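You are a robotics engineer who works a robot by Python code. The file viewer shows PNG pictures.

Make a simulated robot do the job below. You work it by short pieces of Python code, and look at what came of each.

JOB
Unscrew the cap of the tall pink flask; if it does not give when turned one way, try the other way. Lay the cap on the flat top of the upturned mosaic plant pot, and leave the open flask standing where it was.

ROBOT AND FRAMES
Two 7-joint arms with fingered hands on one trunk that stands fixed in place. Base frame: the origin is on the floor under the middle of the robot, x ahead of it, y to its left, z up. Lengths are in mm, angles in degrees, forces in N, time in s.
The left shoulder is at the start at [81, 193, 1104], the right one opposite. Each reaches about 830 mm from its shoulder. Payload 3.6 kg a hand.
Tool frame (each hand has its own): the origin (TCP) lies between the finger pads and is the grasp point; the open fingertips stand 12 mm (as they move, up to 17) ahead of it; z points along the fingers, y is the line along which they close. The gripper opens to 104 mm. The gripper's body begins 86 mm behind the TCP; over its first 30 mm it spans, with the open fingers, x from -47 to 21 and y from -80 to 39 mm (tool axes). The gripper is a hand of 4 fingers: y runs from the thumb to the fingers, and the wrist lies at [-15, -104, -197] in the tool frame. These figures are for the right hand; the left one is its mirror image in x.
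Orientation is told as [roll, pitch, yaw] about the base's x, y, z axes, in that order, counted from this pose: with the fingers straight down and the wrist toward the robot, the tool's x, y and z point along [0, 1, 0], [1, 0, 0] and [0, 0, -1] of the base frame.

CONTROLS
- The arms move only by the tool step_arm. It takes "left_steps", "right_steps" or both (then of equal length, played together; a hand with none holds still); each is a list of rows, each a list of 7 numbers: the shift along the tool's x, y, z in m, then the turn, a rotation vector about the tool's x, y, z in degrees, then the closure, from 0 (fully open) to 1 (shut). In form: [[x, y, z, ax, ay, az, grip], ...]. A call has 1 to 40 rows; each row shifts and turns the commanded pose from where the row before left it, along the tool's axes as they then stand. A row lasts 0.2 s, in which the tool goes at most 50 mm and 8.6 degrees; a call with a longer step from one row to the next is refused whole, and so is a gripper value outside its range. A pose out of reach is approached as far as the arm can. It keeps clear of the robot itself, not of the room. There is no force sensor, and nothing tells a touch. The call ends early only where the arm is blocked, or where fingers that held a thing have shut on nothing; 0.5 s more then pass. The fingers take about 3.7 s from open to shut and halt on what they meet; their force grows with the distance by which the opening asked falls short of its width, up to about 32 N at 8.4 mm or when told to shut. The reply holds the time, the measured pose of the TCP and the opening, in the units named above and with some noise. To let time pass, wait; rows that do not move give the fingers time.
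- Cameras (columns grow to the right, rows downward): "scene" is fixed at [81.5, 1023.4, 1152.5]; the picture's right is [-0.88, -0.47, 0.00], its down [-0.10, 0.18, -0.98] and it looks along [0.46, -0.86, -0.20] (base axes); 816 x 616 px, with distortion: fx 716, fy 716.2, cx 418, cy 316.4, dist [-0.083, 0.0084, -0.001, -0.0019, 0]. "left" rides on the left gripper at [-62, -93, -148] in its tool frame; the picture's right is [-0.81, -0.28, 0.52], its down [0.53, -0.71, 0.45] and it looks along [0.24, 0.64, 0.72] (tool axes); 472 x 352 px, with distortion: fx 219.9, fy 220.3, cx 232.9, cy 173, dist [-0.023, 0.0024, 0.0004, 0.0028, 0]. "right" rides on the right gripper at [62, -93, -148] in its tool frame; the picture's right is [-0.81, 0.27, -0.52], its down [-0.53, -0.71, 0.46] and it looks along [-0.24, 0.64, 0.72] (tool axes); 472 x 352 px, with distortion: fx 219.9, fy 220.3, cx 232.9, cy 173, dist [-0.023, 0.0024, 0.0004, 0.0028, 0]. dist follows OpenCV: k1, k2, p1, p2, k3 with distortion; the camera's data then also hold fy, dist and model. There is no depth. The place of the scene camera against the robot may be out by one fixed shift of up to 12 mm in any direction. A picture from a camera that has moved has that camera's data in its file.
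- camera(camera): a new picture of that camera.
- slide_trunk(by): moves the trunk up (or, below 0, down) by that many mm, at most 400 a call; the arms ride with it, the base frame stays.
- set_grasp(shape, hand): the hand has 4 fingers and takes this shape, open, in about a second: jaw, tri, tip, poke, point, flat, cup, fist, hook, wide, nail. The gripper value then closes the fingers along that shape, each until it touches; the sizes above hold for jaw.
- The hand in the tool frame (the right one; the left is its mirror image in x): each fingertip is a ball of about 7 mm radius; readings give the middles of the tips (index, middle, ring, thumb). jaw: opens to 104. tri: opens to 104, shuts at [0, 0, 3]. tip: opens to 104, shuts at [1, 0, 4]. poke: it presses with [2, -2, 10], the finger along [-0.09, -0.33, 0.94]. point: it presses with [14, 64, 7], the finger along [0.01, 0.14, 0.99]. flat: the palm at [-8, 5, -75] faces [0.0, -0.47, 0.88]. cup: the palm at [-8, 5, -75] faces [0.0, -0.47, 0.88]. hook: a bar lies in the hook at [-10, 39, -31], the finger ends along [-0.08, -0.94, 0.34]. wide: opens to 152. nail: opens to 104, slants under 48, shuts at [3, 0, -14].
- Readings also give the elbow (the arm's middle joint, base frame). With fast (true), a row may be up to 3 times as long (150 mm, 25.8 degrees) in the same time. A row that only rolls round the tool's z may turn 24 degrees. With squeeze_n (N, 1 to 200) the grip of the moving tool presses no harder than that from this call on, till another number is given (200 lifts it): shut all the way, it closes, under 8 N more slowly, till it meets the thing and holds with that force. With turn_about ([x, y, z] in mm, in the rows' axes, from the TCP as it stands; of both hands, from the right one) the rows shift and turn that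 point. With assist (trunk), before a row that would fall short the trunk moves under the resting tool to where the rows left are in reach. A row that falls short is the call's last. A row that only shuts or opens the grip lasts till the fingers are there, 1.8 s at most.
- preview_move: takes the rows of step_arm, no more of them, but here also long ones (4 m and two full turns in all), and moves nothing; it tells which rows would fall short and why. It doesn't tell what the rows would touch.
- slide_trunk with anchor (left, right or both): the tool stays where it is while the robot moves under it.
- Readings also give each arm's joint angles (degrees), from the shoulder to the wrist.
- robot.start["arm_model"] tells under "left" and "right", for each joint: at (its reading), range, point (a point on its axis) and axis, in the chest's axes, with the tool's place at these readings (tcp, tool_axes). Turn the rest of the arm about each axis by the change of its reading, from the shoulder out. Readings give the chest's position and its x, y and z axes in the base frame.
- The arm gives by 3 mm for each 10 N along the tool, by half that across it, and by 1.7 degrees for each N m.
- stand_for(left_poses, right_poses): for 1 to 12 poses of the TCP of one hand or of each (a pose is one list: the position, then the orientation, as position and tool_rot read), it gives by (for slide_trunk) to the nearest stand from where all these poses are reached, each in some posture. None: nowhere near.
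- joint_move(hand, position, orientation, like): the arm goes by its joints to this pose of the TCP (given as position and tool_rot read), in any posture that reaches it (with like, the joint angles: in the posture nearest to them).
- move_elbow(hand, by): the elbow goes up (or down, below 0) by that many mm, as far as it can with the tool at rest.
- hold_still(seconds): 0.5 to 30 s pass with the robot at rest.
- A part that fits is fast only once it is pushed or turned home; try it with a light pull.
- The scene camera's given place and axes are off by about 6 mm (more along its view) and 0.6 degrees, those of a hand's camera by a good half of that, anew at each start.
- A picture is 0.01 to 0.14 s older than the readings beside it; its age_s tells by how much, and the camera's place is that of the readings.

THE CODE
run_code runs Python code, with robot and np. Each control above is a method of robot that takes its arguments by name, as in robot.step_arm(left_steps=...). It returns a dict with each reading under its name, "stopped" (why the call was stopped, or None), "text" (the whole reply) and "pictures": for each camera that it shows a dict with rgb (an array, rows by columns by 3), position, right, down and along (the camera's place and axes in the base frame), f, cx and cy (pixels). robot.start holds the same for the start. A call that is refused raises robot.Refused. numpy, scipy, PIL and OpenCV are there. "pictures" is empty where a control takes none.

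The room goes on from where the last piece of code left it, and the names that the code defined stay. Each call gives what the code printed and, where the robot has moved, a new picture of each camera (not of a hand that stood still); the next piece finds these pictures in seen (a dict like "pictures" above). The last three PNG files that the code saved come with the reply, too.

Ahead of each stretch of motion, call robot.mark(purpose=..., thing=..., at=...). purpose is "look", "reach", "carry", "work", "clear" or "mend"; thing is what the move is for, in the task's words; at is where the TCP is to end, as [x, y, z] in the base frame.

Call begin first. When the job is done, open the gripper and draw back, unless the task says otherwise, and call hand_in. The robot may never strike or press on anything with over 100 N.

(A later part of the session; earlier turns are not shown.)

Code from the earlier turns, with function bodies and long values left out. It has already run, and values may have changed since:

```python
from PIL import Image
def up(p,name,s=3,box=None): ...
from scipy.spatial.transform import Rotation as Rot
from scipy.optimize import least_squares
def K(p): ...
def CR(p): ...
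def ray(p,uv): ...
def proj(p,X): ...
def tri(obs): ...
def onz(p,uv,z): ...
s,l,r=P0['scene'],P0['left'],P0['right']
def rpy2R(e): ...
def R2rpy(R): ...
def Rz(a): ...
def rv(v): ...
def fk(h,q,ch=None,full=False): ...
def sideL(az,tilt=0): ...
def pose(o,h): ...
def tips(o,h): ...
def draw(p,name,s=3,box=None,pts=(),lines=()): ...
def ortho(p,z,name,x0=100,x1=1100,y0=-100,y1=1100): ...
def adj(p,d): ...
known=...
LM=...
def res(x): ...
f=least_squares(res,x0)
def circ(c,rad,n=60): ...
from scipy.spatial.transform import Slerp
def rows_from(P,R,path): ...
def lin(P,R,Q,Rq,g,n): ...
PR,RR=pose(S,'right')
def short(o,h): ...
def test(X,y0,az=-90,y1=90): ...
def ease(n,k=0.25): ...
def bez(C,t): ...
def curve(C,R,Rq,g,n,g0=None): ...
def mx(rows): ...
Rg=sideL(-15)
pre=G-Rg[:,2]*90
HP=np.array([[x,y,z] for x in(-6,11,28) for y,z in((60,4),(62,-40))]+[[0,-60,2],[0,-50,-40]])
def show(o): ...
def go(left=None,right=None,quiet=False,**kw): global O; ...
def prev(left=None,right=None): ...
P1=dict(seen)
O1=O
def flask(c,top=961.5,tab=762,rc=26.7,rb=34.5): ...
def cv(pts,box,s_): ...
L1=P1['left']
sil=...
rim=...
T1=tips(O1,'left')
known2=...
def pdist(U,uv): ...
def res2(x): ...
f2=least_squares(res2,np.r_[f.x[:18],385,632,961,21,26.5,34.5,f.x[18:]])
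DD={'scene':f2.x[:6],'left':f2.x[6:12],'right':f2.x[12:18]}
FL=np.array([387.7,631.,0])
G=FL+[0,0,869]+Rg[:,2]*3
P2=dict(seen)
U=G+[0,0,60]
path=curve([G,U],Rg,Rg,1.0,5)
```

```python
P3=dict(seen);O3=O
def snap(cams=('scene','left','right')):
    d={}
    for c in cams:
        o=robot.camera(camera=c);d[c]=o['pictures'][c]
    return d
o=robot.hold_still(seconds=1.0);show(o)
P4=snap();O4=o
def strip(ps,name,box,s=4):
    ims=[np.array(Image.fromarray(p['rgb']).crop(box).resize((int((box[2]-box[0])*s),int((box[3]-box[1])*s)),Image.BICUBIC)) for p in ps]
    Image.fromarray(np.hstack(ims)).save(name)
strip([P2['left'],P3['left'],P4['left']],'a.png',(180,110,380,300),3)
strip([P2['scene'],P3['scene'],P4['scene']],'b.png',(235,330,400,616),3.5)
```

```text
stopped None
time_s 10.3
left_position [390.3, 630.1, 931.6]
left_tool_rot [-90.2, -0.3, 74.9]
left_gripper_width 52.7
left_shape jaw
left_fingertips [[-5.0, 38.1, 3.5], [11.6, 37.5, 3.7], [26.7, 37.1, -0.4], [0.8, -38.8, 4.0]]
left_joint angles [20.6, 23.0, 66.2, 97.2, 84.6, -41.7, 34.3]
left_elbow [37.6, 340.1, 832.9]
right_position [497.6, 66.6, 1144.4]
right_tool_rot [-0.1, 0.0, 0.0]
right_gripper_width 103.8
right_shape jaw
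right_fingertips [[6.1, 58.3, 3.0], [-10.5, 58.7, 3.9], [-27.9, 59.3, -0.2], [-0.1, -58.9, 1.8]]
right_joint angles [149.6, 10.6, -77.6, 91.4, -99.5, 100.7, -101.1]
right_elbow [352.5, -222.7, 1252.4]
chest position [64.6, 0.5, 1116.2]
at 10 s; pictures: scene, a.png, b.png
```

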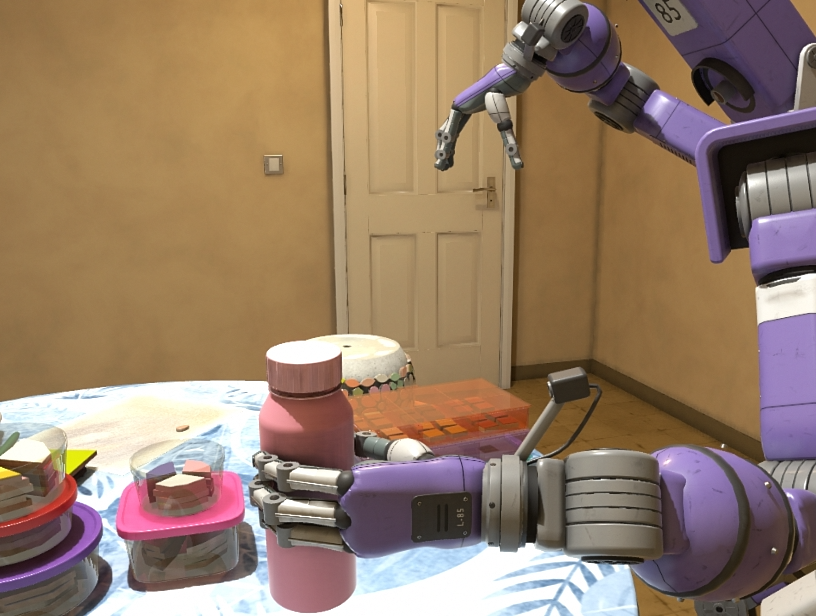

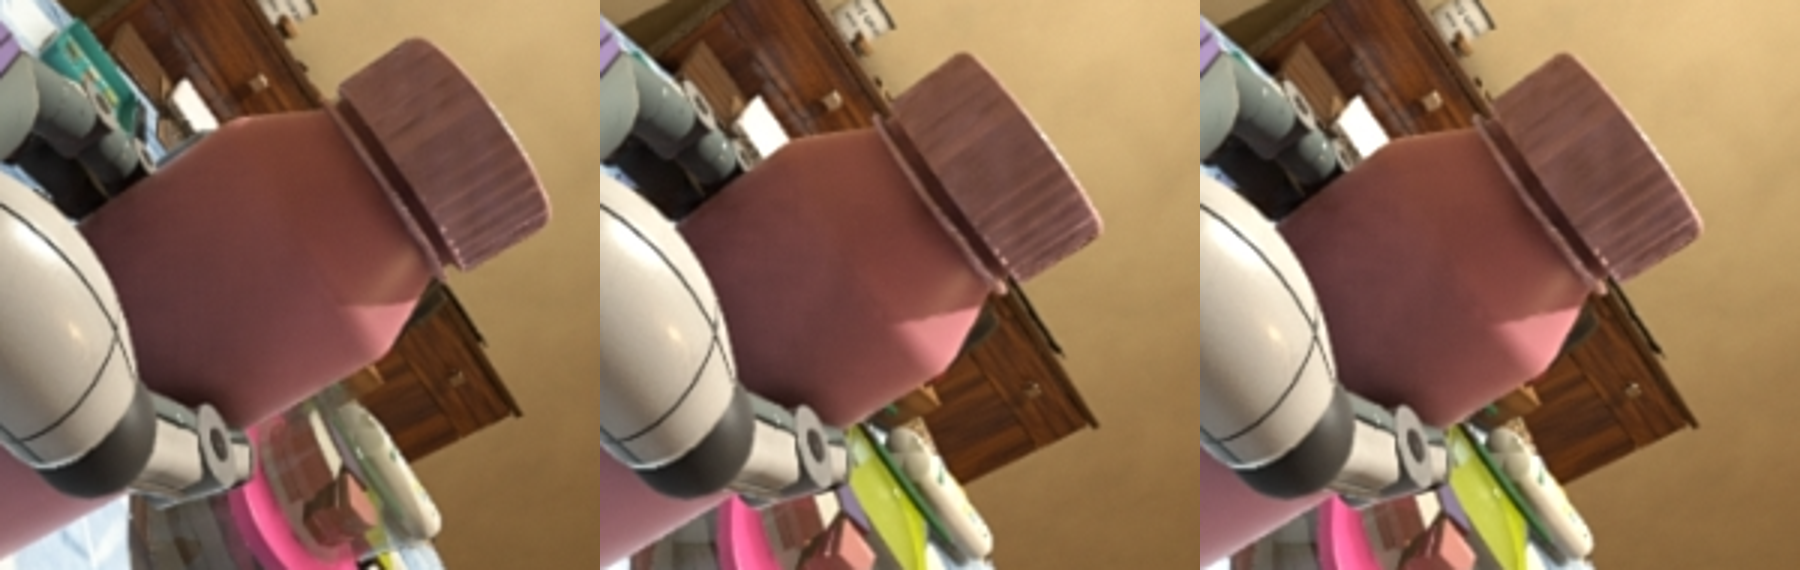

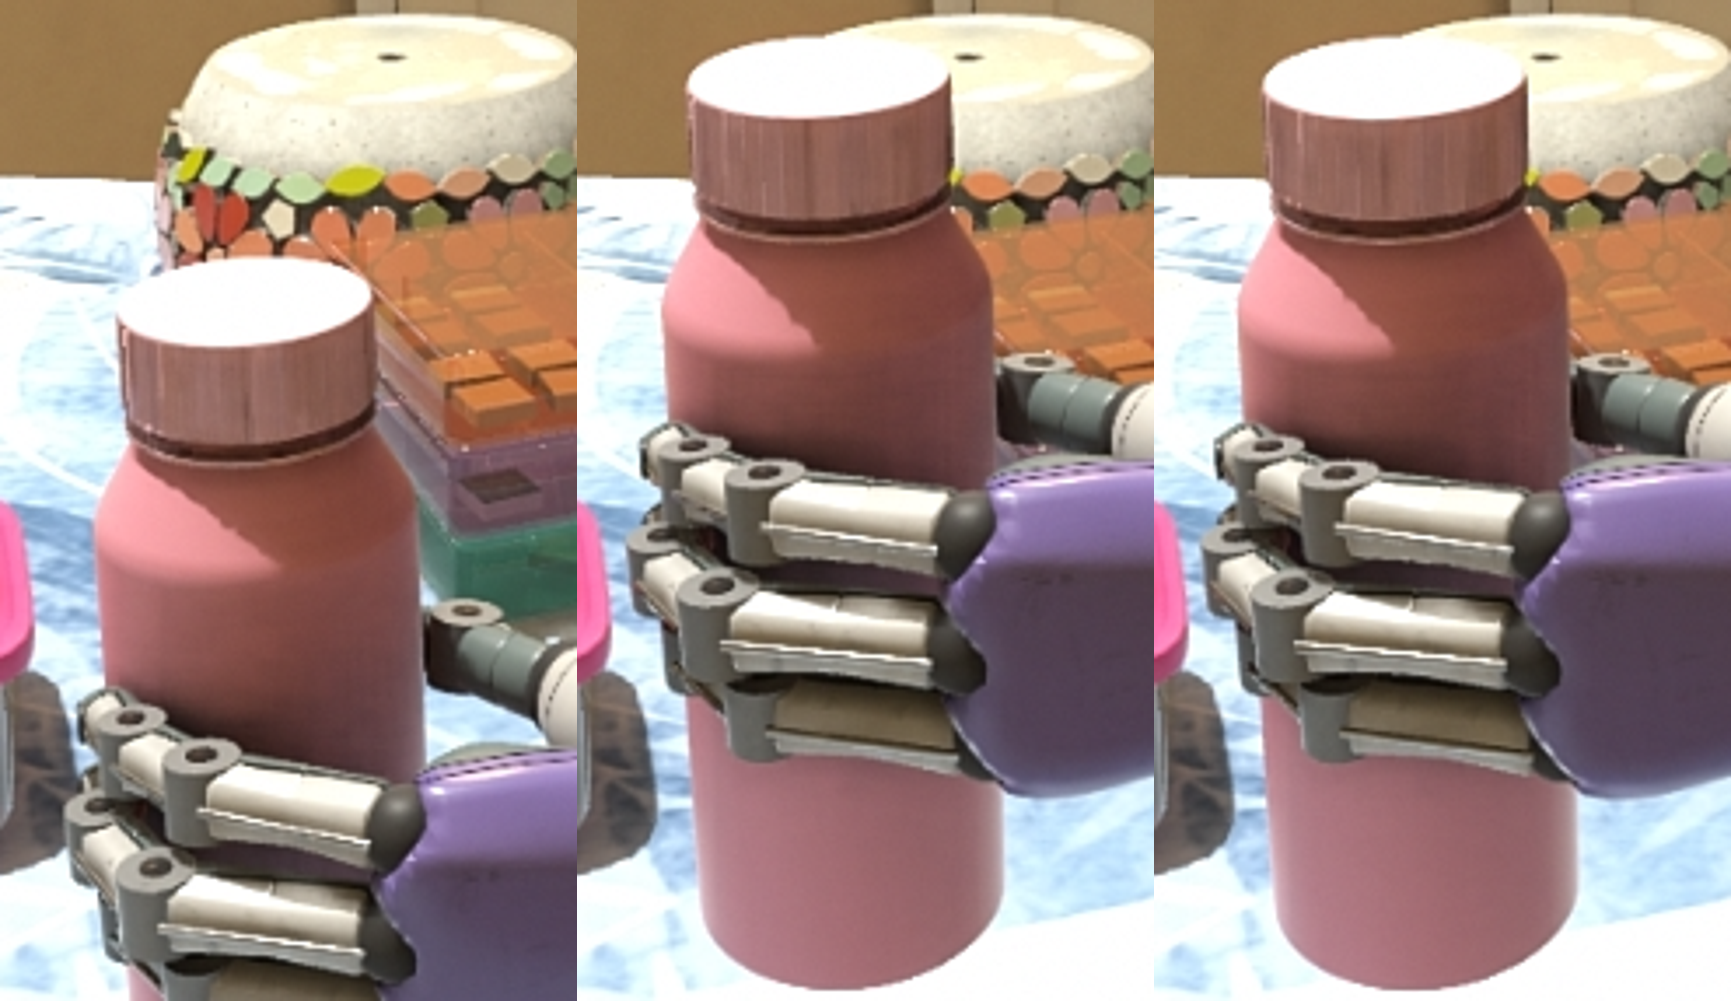

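```python
from scipy.ndimage import map_coordinates,gaussian_filter1d
RC,RB,HC=26.8,33.9,21.0
def axis_of(x): a=np.array([np.tan(np.radians(x[3])),np.tan(np.radians(x[4])),1.]);return a/np.linalg.norm(a)
def model_pts(p,x,spec):
    # returns 3D points and a second point giving the edge's tangent
    T=np.array(x[:3]);a=axis_of(x);o=np.array(p['position']);v=o-T;v=v-a*(v@a);D=np.linalg.norm(v);e1=v/D;e2=np.cross(a,e1);A=[];B=[]
    for it in spec:
        if it[0]=='side':
            _,r_,sg,hs=it;c=r_/D;n=c*e1+sg*np.sqrt(1-c*c)*e2
            for h in hs:A.append(T-a*h+r_*n);B.append(A[-1]+a)
        else:
            _,r_,h,angs=it
            for t in np.radians(angs):A.append(T-a*h+r_*(np.cos(t)*e1+np.sin(t)*e2));B.append(A[-1]-np.sin(t)*e1+np.cos(t)*e2)
    return np.array(A),np.array(B)
def edgefit(views,x,w=(5,3,2),prior=None):
    x=np.array(x,float);xi=x.copy()
    for ww in w:
        obs=[]
        for p,spec in views:
            A,B=model_pts(p,x,spec);a=proj(p,A);t=proj(p,B)-a;t/=np.linalg.norm(t,axis=1)[:,None];n=np.c_[-t[:,1],t[:,0]]
            ds=np.arange(-ww-2,ww+2.01,.1);E=[]
            im=p['rgb'].astype(float)
            for ai,ni,ti in zip(a,n,t):
                pr=0
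                for k in(-1,0,1):
                    q=ai+ds[:,None]*ni+k*ti;pr=pr+np.stack([map_coordinates(im[...,c],[q[:,1],q[:,0]],order=1) for c in range(3)],1)
                g=np.linalg.norm(gaussian_filter1d(pr,6,axis=0,order=1),axis=1);g[abs(ds)>ww]=0;E.append(ai+ds[np.argmax(g)]*ni)
            obs.append((p,spec,np.array(E),n))
        def rs(y):
            o=np.concatenate([((proj(p,model_pts(p,y,spec)[0])-E)*n).sum(1) for p,spec,E,n in obs])
            return o if prior is None else np.r_[o,(y-xi)/prior]
        ff=least_squares(rs,x,loss='soft_l1',f_scale=0.5);x=ff.x
    print('fit',x,'med res',np.median(abs(ff.fun)));return x
def lines(x,H=199):
    a=axis_of(x);e1=np.cross([0,1,0],a);e1/=np.linalg.norm(e1);e2=np.cross(a,e1);t=np.linspace(0,2*np.pi,60)[:,None]
    return [x[:3]-a*h+r_*(np.cos(t)*e1+np.sin(t)*e2) for h,r_ in((0,RC),(HC,RC),(50,RB),(H,RB))]
specS=[('side',RC,1,[4,8,12,16]),('side',RC,-1,[4,8,12,16]),('side',RB,1,[52,56,150,160,170,180,190]),('side',RB,-1,[52,58,64,160,170,180,190]),('rim',RC,0,[-50,-25,0,25,50,150,180,210])]
specL=[('side',RC,1,[4,8,12,16]),('side',RC,-1,[4,8,12,16]),('side',RB,1,[52,56,60,64,135,145,155,165,175,185]),('side',RB,-1,[52,58,64,70,76,82]),('rim',RC,0,[-50,-25,0,25,50])]
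s4=adj(P4['scene'],DD['scene']);l4=adj(P4['left'],DD['left'])
x4=edgefit([(s4,specS),(l4,specL)],[388,631,1011,0,0],w=(6,4,2))
P,R=pose(O4,'left');print('top in tool',R.T@(x4[:3]-P),'axis',R.T@axis_of(x4)*57.3)
draw(l4,'a.png',4,(90,110,380,330),lines=lines(x4));draw(s4,'b.png',4,(235,330,400,616),lines=lines(x4))
```

```text
fit [ 385.28  634.54 1010.65   -2.11    2.36] med res 0.3085933108554939
top in tool [-79.05   3.39  -5.73] axis [-57.21   2.03  -2.45]
at 10 s; pictures: a.png, b.png
```

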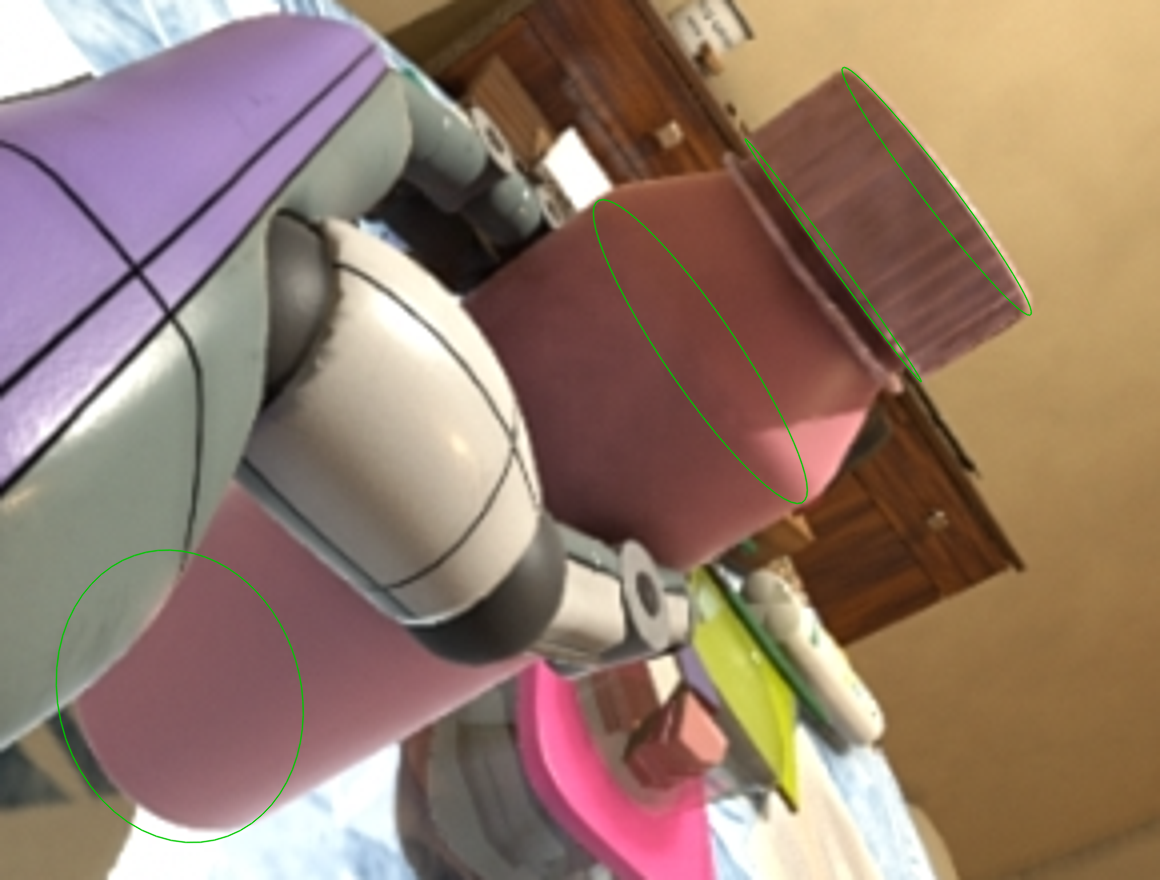

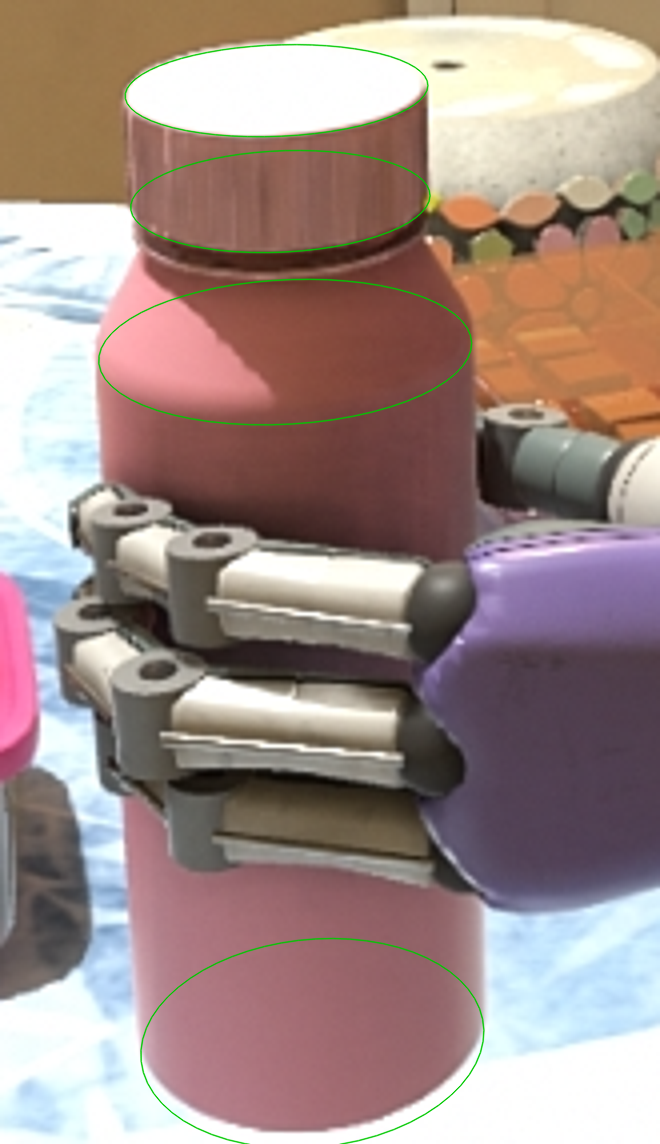

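```python
P,R=pose(O4,'left');topT=R.T@(x4[:3]-P);axT=R.T@axis_of(x4)
def upright(R,axT):
    a=R@axT;v=np.cross(a,[0,0,1.]);return rv(v/np.linalg.norm(v)*np.arcsin(np.linalg.norm(v)))@R
Rw=upright(sideL(-90),axT);TOP=np.array([410,50,1049.]);W=TOP-Rw@topT
n=20
lp=curve([U,U+[0,-30,110],[385,330,1020],[400,90,1040],W],Rg,Rw,1.0,n)
HV=TOP+[0,0,40]
rp=[(PR,RR,0)]*8+curve([PR,[430,40,1140],HV],RR,rpy2R([0,0,-60]),0.15,n-8,0)
HPr=HP*[-1,1,1]
for (P,R,g),(P2_,R2_,g2) in zip(lp,rp):
    T=P+R@topT;Q=HPr@R2_.T+P2_;d=np.hypot(np.maximum(0,np.linalg.norm(Q[:,:2]-T[:2],axis=1)-30),np.maximum(0,Q[:,2]-T[2]))-9
    print(T[:2],'bottom',round(T[2]-198),'clear',round(d.min()))
prev(lp,rp)
X=TOP-[0,0,9]
ext=lin(HV,rpy2R([0,0,-60]),X,rpy2R([0,0,-120]),.15,3)+[(X,rpy2R([0,0,a]),.15) for a in list(range(-105,76,15))]
prev(lp+[lp[-1]]*len(ext),rp+ext)
```

```text
[386.03 632.84] bottom 817 clear 545
[386.15 627.37] bottom 827 clear 537
[386.27 616.02] bottom 841 clear 523
[386.4  595.64] bottom 857 clear 501
[386.57 564.69] bottom 871 clear 468
[386.85 527.53] bottom 882 clear 430
[387.33 485.5 ] bottom 890 clear 387
[388.05 439.91] bottom 896 clear 341
[389.07 392.03] bottom 900 clear 293
[390.4  343.11] bottom 902 clear 242
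[392.05 294.37] bottom 903 clear 191
[394.01 246.96] bottom 902 clear 140
[396.25 202.05] bottom 899 clear 94
[398.73 160.72] bottom 895 clear 53
[401.38 124.06] bottom 889 clear 28
[404.13  93.11] bottom 880 clear 26
[406.47  72.04] bottom 871 clear 28
[408.21  59.57] bottom 862 clear 31
[409.37  52.94] bottom 855 clear 36
[410.  50.] bottom 851 clear 38
[array([48.8,  4.6]), array([12.9,  6.1])] left hand would fall short: row 12, 13, 14 (row 12: joint 4 at its end (1 is at the shoulder); short by 11.0 mm and 1.0 degrees; another posture of the arm reaches the last pose; with assist the robot looks for a place from which the rows are in reach)
left fingertips at the last pose, as now bent (base frame): [[447.0, 43.0, 977.0], [448.0, 44.0, 960.0], [447.0, 48.0, 945.0], [371.0, 44.0, 969.0]]
right fingertips at the last pose, as now bent (base frame): [[444.0, 3.0, 1086.0], [429.0, -7.0, 1085.0], [415.0, -15.0, 1089.0], [380.0, 101.0, 1087.0]]
[array([48.8,  4.6]), array([16.3, 20. ])] left hand would fall short: row 12, 13, 14, 15, 16, 17 (row 12: joint 4 at its end (1 is at the shoulder); short by 11.0 mm and 1.0 degrees; another posture of the arm reaches the last pose; with assist the robot looks for a place from which the rows are in reach)
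left fingertips at the last pose, as now bent (base frame): [[447.0, 43.0, 977.0], [448.0, 44.0, 960.0], [447.0, 48.0, 945.0], [371.0, 44.0, 969.0]]
right fingertips at the last pose, as now bent (base frame): [[419.0, 108.0, 1037.0], [435.0, 104.0, 1036.0], [452.0, 100.0, 1040.0], [394.0, -7.0, 1038.0]]
at 10 s; pictures: scene
```

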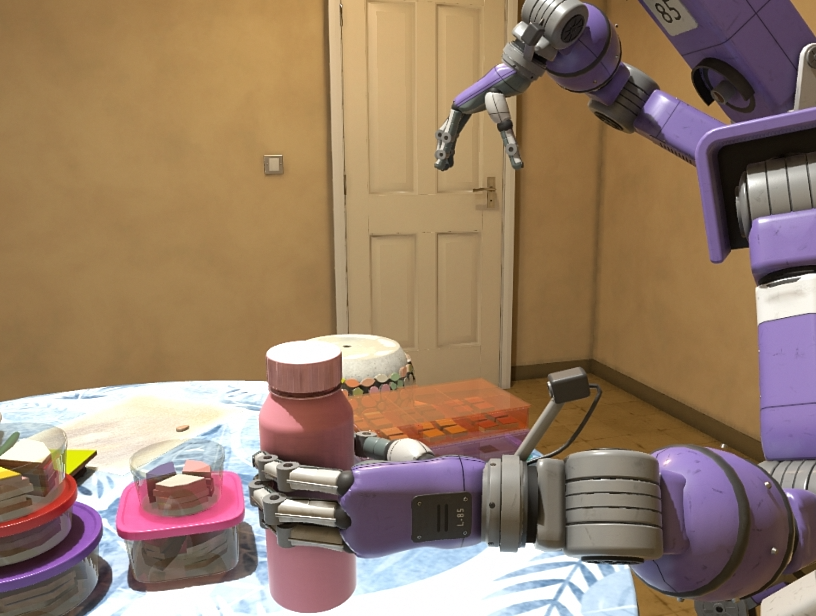

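```python
TOP=np.array([420,50,1049.]);Rw=upright(sideL(-92),axT);W=TOP-Rw@topT
n=22
CC=[U,U+[10,-30,110],[460,330,1020],[440,90,1040],W]
sl=Slerp([0,1],Rot.from_matrix([Rg,Rw]))
lp=[(bez(CC,t),sl(min(1,1-max(0,1-t)**1.6)).as_matrix(),1.0) for t in ease(n)]
HV=TOP+[0,0,40]
rp=[(PR,RR,0)]*10+curve([PR,[440,40,1145],HV],RR,rpy2R([0,0,-60]),0.15,n-10,0)
for (P,R,g),(P2_,R2_,g2) in zip(lp,rp):
    T=P+R@topT;Q=HPr@R2_.T+P2_;d=np.hypot(np.maximum(0,np.linalg.norm(Q[:,:2]-T[:2],axis=1)-30),np.maximum(0,Q[:,2]-T[2]))-9
    print(T[:2],'bottom',round(T[2]-198),'clear',round(d.min()),'wrist',P+R@[15,-104,-197])
prev(lp,rp)
X=TOP-[0,0,9]
ext=lin(HV,rpy2R([0,0,-60]),X,rpy2R([0,0,-120]),.15,3)+[(X,rpy2R([0,0,a]),.15) for a in list(range(-105,76,15))]
prev(lp+[lp[-1]]*len(ext),rp+ext)
```

```text
[386.66 633.15] bottom 816 clear 545 wrist [172.66 585.15 919.66]
[388.15 628.75] bottom 825 clear 539 wrist [172.04 591.61 928.98]
[390.73 619.92] bottom 837 clear 527 wrist [172.59 598.21 941.03]
[394.71 604.35] bottom 851 clear 509 wrist [175.55 602.36 954.63]
[400.3  579.56] bottom 865 clear 482 wrist [182.18 601.05 968.54]
[406.47 548.38] bottom 876 clear 449 wrist [191.84 592.96 980.09]
[412.71 512.55] bottom 885 clear 412 wrist [203.66 578.79 989.18]
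[418.69 473.09] bottom 892 clear 372 wrist [216.96 559.4  996.19]
[424.14 430.97] bottom 897 clear 329 wrist [ 231.13  535.63 1001.42]
[428.84 387.16] bottom 900 clear 285 wrist [ 245.59  508.4  1005.1 ]
[432.62 342.59] bottom 902 clear 241 wrist [ 259.83  478.63 1007.4 ]
[435.35 298.18] bottom 903 clear 196 wrist [ 273.41  447.24 1008.4 ]
[436.96 254.81] bottom 902 clear 152 wrist [ 285.94  415.19 1008.15]
[437.41 213.35] bottom 900 clear 112 wrist [ 297.1   383.42 1006.61]
[436.72 174.64] bottom 897 clear 76 wrist [ 306.62  352.86 1003.68]
[434.96 139.5 ] bottom 892 clear 48 wrist [314.3  324.44 999.18]
[432.24 108.72] bottom 885 clear 34 wrist [319.97 299.05 992.89]
[428.84  83.82] bottom 877 clear 32 wrist [323.4  278.15 984.8 ]
[425.64  67.6 ] bottom 868 clear 34 wrist [324.58 264.33 976.54]
[423.    57.83] bottom 861 clear 35 wrist [324.39 255.84 969.03]
[421.1   52.48] bottom 855 clear 38 wrist [323.57 251.05 963.1 ]
[420.  50.] bottom 851 clear 38 wrist [322.74 248.71 959.45]
[array([44.5,  6. ]), array([11.2,  6.1])] every row is in reach
left fingertips at the last pose, as now bent (base frame): [[457.0, 41.0, 977.0], [458.0, 42.0, 960.0], [457.0, 47.0, 945.0], [381.0, 45.0, 969.0]]
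right fingertips at the last pose, as now bent (base frame): [[454.0, 3.0, 1086.0], [439.0, -7.0, 1085.0], [425.0, -15.0, 1089.0], [390.0, 101.0, 1087.0]]
[array([44.5,  6. ]), array([16.3, 20. ])] every row is in reach
left fingertips at the last pose, as now bent (base frame): [[457.0, 41.0, 977.0], [458.0, 42.0, 960.0], [457.0, 47.0, 945.0], [381.0, 45.0, 969.0]]
right fingertips at the last pose, as now bent (base frame): [[429.0, 107.0, 1037.0], [445.0, 104.0, 1036.0], [462.0, 100.0, 1040.0], [404.0, -7.0, 1038.0]]
at 10 s; pictures: scene
```

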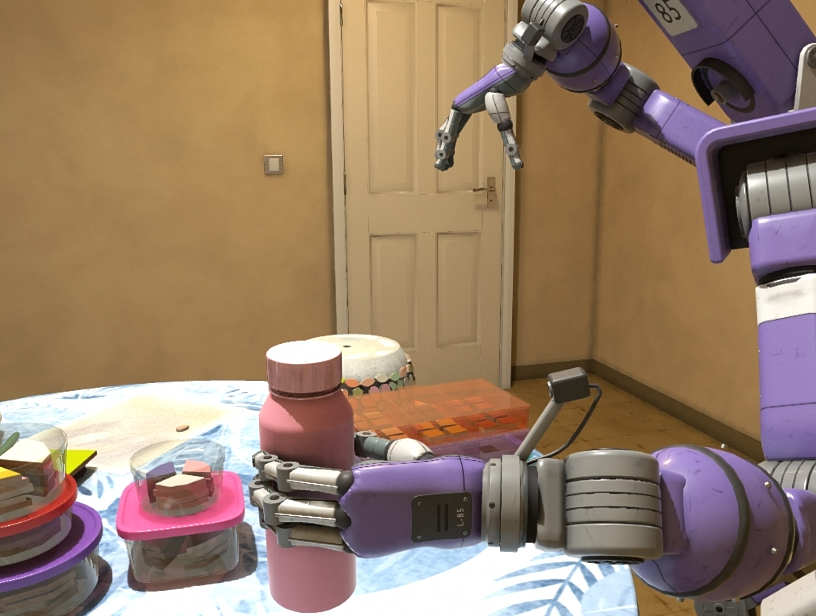

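```python
robot.mark(purpose='carry',thing='tall pink flask',at=W.tolist())
CARRY=lp
go(lp,rp)
```

```text
stopped None
time_s 15.3
left_position [418.3, 46.7, 970.1]
left_tool_rot [-87.5, -2.2, -2.1]
left_gripper_width 51.8
left_shape jaw
left_fingertips [[-5.0, 38.1, 3.5], [11.6, 37.5, 3.7], [28.1, 36.7, 0.3], [0.6, -38.2, 2.8]]
left_joint angles [26.4, 21.1, 2.2, 134.6, 79.8, -51.3, 46.2]
left_elbow [79.7, 306.3, 812.5]
right_position [419.2, 50.7, 1089.2]
right_tool_rot [0.1, 0.0, -59.8]
right_gripper_width 86.6
right_shape jaw
right_fingertips [[6.0, 51.0, 4.1], [-10.4, 52.2, 4.4], [-26.5, 51.7, 0.4], [0.3, -51.4, 2.7]]
right_joint angles [161.5, -1.4, -95.5, 91.4, -71.2, 115.2, -35.0]
right_elbow [324.0, -156.4, 1299.4]
left joints allow a turn about the tool's z of [210.0, -170.0]
right joints allow a turn about the tool's z of [40.0, -130.0]
chest position [64.6, 0.1, 1115.8]
left err [-1.04 -0.98  0.39] [ 0.05 -0.17 -0.05] w 51.8
right err [-0.8  0.7  0.2] [ 0.05 -0.09  0.2 ] w 86.6
at 15 s; pictures: scene, right, left
```

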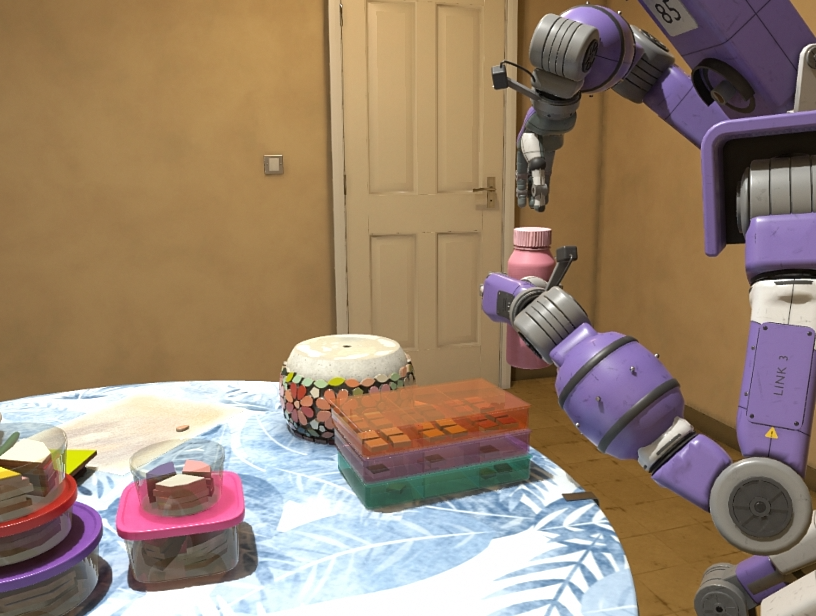

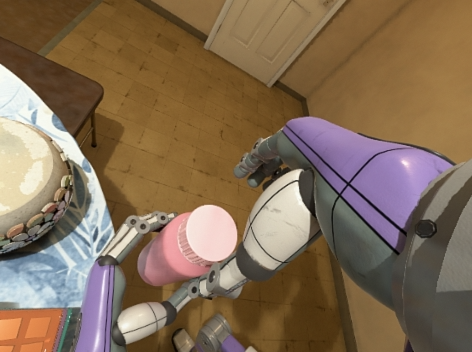

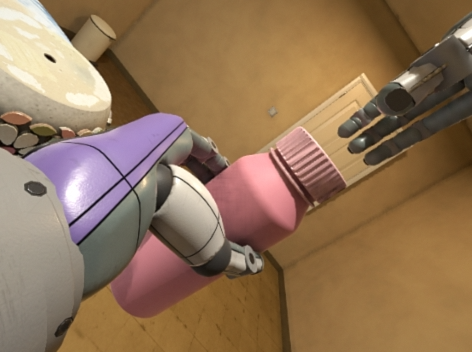

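```python
P5=dict(seen);O5=O
def A3(P): return [adj(P[c],DD[c]) for c in('scene','left','right')]
s5,l5,r5=A3(P5)
P,R=pose(O,'left');T=P+R@topT
specS2=[('side',RC,1,[4,8,12,16]),('side',RC,-1,[4,8,12,16]),('side',RB,-1,[52,58,160,170,180,190]),('rim',RC,0,[150,180,210])]
specR=[('rim',RC,0,[100,120,140,160,180,200,220,240])]
print(T)
x5=edgefit([(s5,specS2),(l5,specL),(r5,specR)],[*T,0,0],w=(5,3,2))
edgefit([(l5,specL)],[*T,0,0],w=(5,3,2))
tp=list(tips(O,'right'))+list(tips(O,'left'))
draw(l5,'a.png',4,(100,60,440,330),lines=lines(x5),pts=tp);draw(r5,'b.png',6,(100,140,300,330),lines=lines(x5),pts=tp);draw(s5,'c.png',5,(470,160,600,380),lines=lines(x5),pts=tp)
```

```text
[ 418.73   48.96 1049.4 ]
fit [ 417.64   54.03 1050.44   -1.      2.6 ] med res 0.9624607956678778
fit [ 414.34   58.35 1049.46   -1.32    1.75] med res 0.306511440506381
at 15 s; pictures: a.png, b.png, c.png
```

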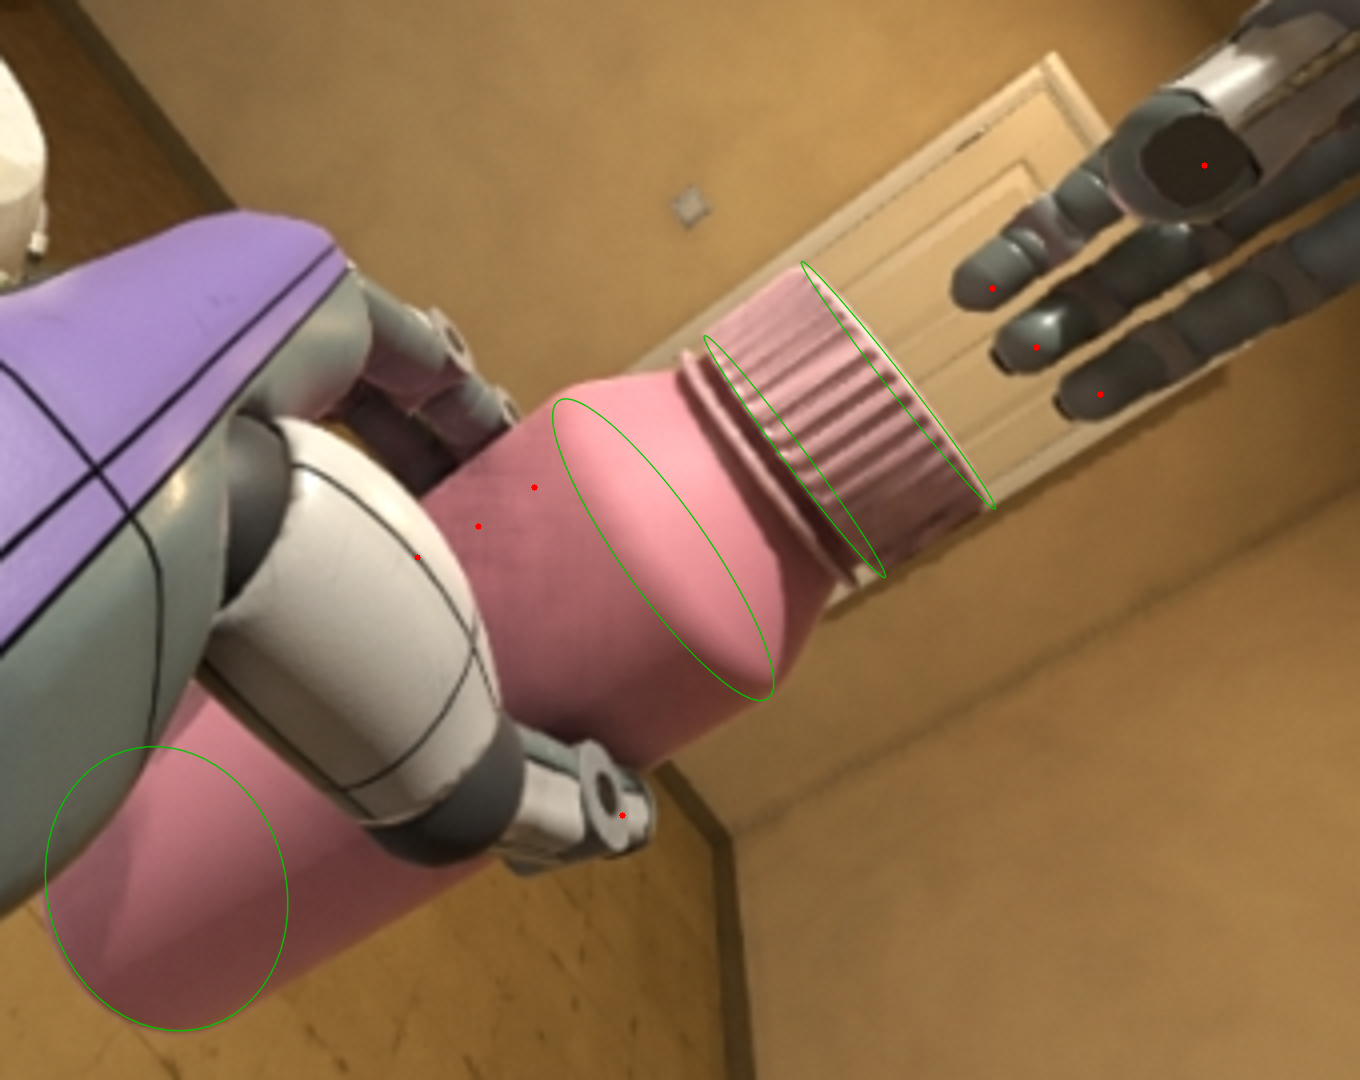

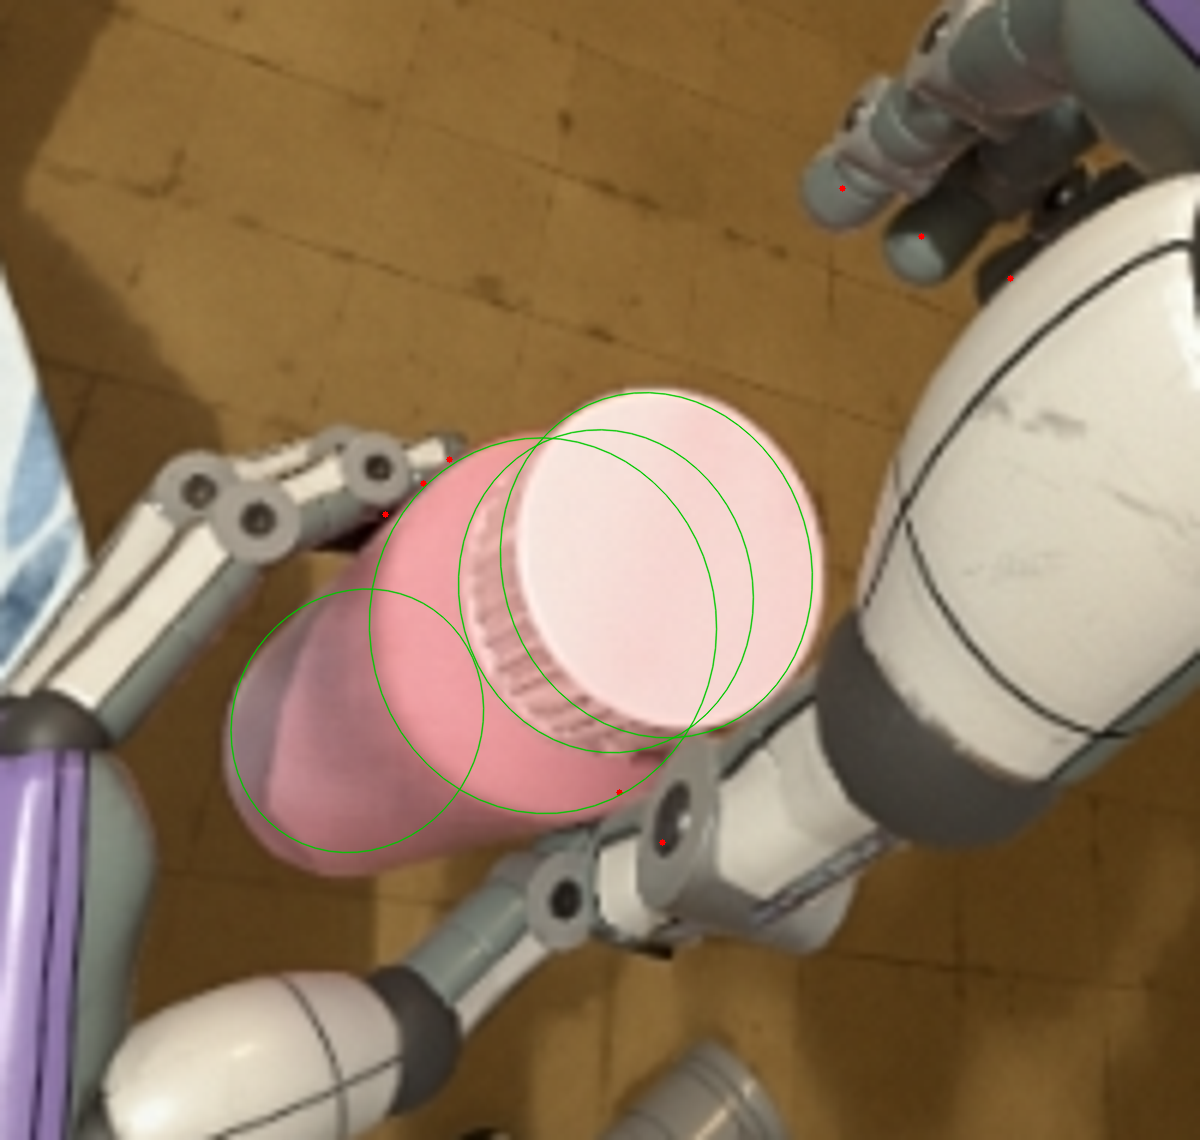

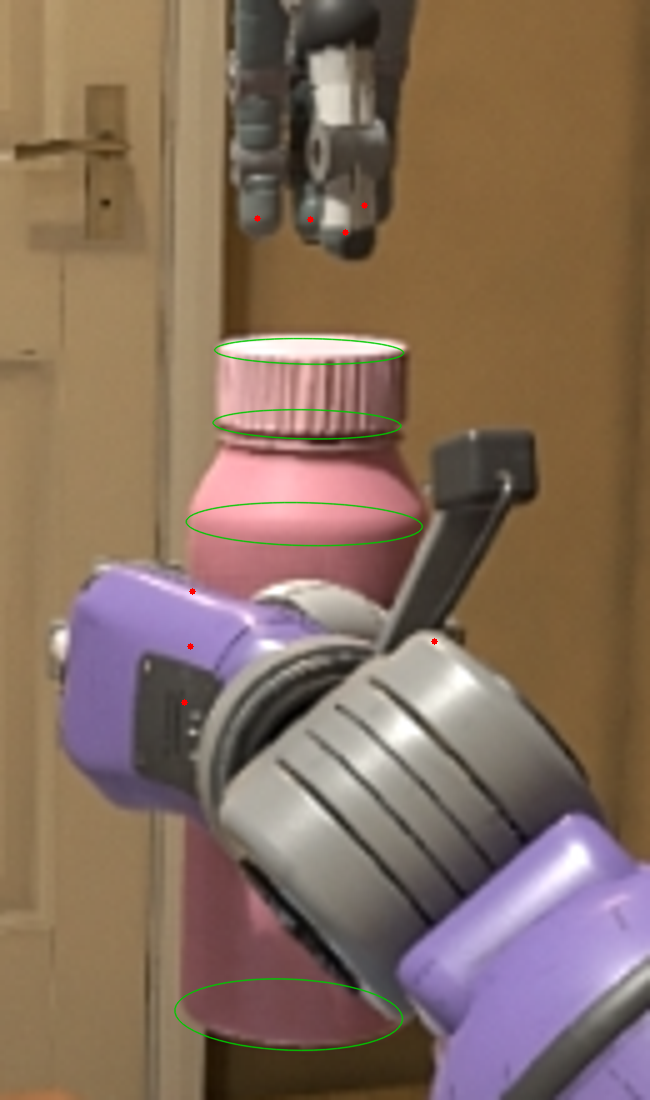

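```python
TR=tips(O5,'right');S5,L5,R5=P5['scene'],P5['left'],P5['right']
cl=lambda *a:cv(a,(100,60),4);cr=lambda *a:cv(a,(100,140),6);cs=lambda *a:cv(a,(470,160),5)
known3=[('l',L5,TR[i],uv) for i,uv in enumerate(cl((985,280),(1031,342),(1091,390),(1182,158)))]+[('r',R5,TR[i],uv) for i,uv in enumerate(cr((839,190),(925,244)))]+[('s',S5,TR[i],uv) for i,uv in zip((0,3),cs((260,217),(350,233)))]
sil5=[('l',L5,'b',cl((440,486),(490,445),(540,406),(290,978),(370,932),(470,873),(670,757),(740,713),(180,703))),('l',L5,'c',cl((725,318),(780,274),(905,562),(970,520))),
('r',R5,'b',cr((245,677),(300,612),(380,520),(400,868),(480,848),(560,828))),
('s',S5,'b',cs((188,545),(184,850),(181,980))),('s',S5,'c',cs((216,385),(409,385)))]
rim5=[('r',R5,uv,0) for uv in cr((650,388),(740,412),(800,480),(824,570),(805,655))]+[('s',S5,cs((312,336))[0],0),('l',L5,cl((905,375))[0],0)]
def ring(x,h,r_):
    a=axis_of(x);e1=np.cross([0,1,0],a);e1/=np.linalg.norm(e1);e2=np.cross(a,e1);t=np.linspace(0,2*np.pi,90)[:,None]
    return x[:3]-a*h+r_*(np.cos(t)*e1+np.sin(t)*e2)
def res3(x):
    y=x[-5:];o=list(res2(x[:-5]));D={'s':x[:6],'l':x[6:12],'r':x[12:18]};hc,rc,rb=x[21:24];ax=axis_of(y)
    for c,p,Y,uv in known3:o+=list((proj(adj(p,D[c]),Y)[0]-uv)/1.2)
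    for c,p,k,U_ in sil5:
        for uv in U_:
            a,d=ray(adj(p,D[c]),uv);m=np.cross(d,ax);m/=np.linalg.norm(m);o.append((abs(m@(y[:3]-a))-(rb if k=='b' else rc))/0.7)
    for c,p,uv,k in rim5:o.append(pdist(proj(adj(p,D[c]),ring(y,k*hc+.5,rc-.3)),np.array(uv))/0.8)
    return np.array(o)
f3=least_squares(res3,np.r_[f2.x,x5],loss='soft_l1');print(f3.x[:24].reshape(4,6));print(f3.x[24:-5].reshape(-1,3));print(f3.x[-5:]);print(f3.fun)
DD={'scene':f3.x[:6],'left':f3.x[6:12],'right':f3.x[12:18]};HC,RC,RB=f3.x[21:24];x5=f3.x[-5:]
s5,l5,r5=A3(P5)
draw(l5,'a.png',4,(100,60,440,330),lines=lines(x5),pts=tp);draw(r5,'b.png',6,(100,140,300,330),lines=lines(x5),pts=tp)
```

```text
[[ -3.02  11.56  -7.42  -0.39  -0.09   0.23]
 [  0.31  -0.14   1.01  -0.19  -0.48  -0.12]
 [  0.4    0.19   2.15   0.16  -0.16   0.12]
 [389.27 629.57 961.01  21.13  27.17  34.36]]
[[653.08 183.25 881.3 ]
 [853.06 325.65 764.73]
 [344.63 248.75 857.5 ]
 [439.7  176.25 858.43]
 [294.78 270.02 761.97]
 [848.03 478.07 785.88]]
[ 418.03   51.48 1051.51   -0.13    0.88]
[-0.38  1.45 -0.82 -0.77 -0.17  0.47  0.13 -0.06  0.34 -0.64 -1.58 -0.4   0.16  0.07  0.72  0.54 -0.54  0.39 -0.32 -0.48  0.21  0.32 -0.22  0.52  0.51 -0.26
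 -0.42  1.55  1.29 -0.16  0.2  -0.21 -0.17  0.37 -1.73 -2.73 -0.23 -0.19  0.15  0.19 -0.02  0.23 -0.09 -0.11  0.03  0.16  0.01  0.19  1.56  0.37 -1.31 -3.99
 -0.43 -0.23  0.48  0.54  0.04  0.01 -0.03 -0.05  0.02  0.11  0.23 -0.4  -0.15 -0.16 -0.46 -0.13 -0.9  -1.49 -1.24  0.14  0.54  0.47  0.24 -0.49 -0.48 -0.58
 -0.1  -0.03  0.52 -0.1  -0.22 -0.31 -0.1  -0.02  0.14  0.52  0.89 -0.19  0.16  0.87 -0.23  0.16  0.57 -0.12  0.38  0.4   0.73  0.   -0.04 -0.75 -0.02 -0.05
 -0.28 -0.2   0.45  0.9   0.9  -1.02 -0.52 -0.25  0.79  0.45 -3.13 -0.44  0.05  0.61  0.39 -2.39  0.57  3.02 -0.07  0.24  0.49  0.47 -0.18  0.01  0.35  0.62
 -0.1   0.61  0.32  0.09 -0.11  0.24  0.35]
at 15 s; pictures: a.png, b.png
```

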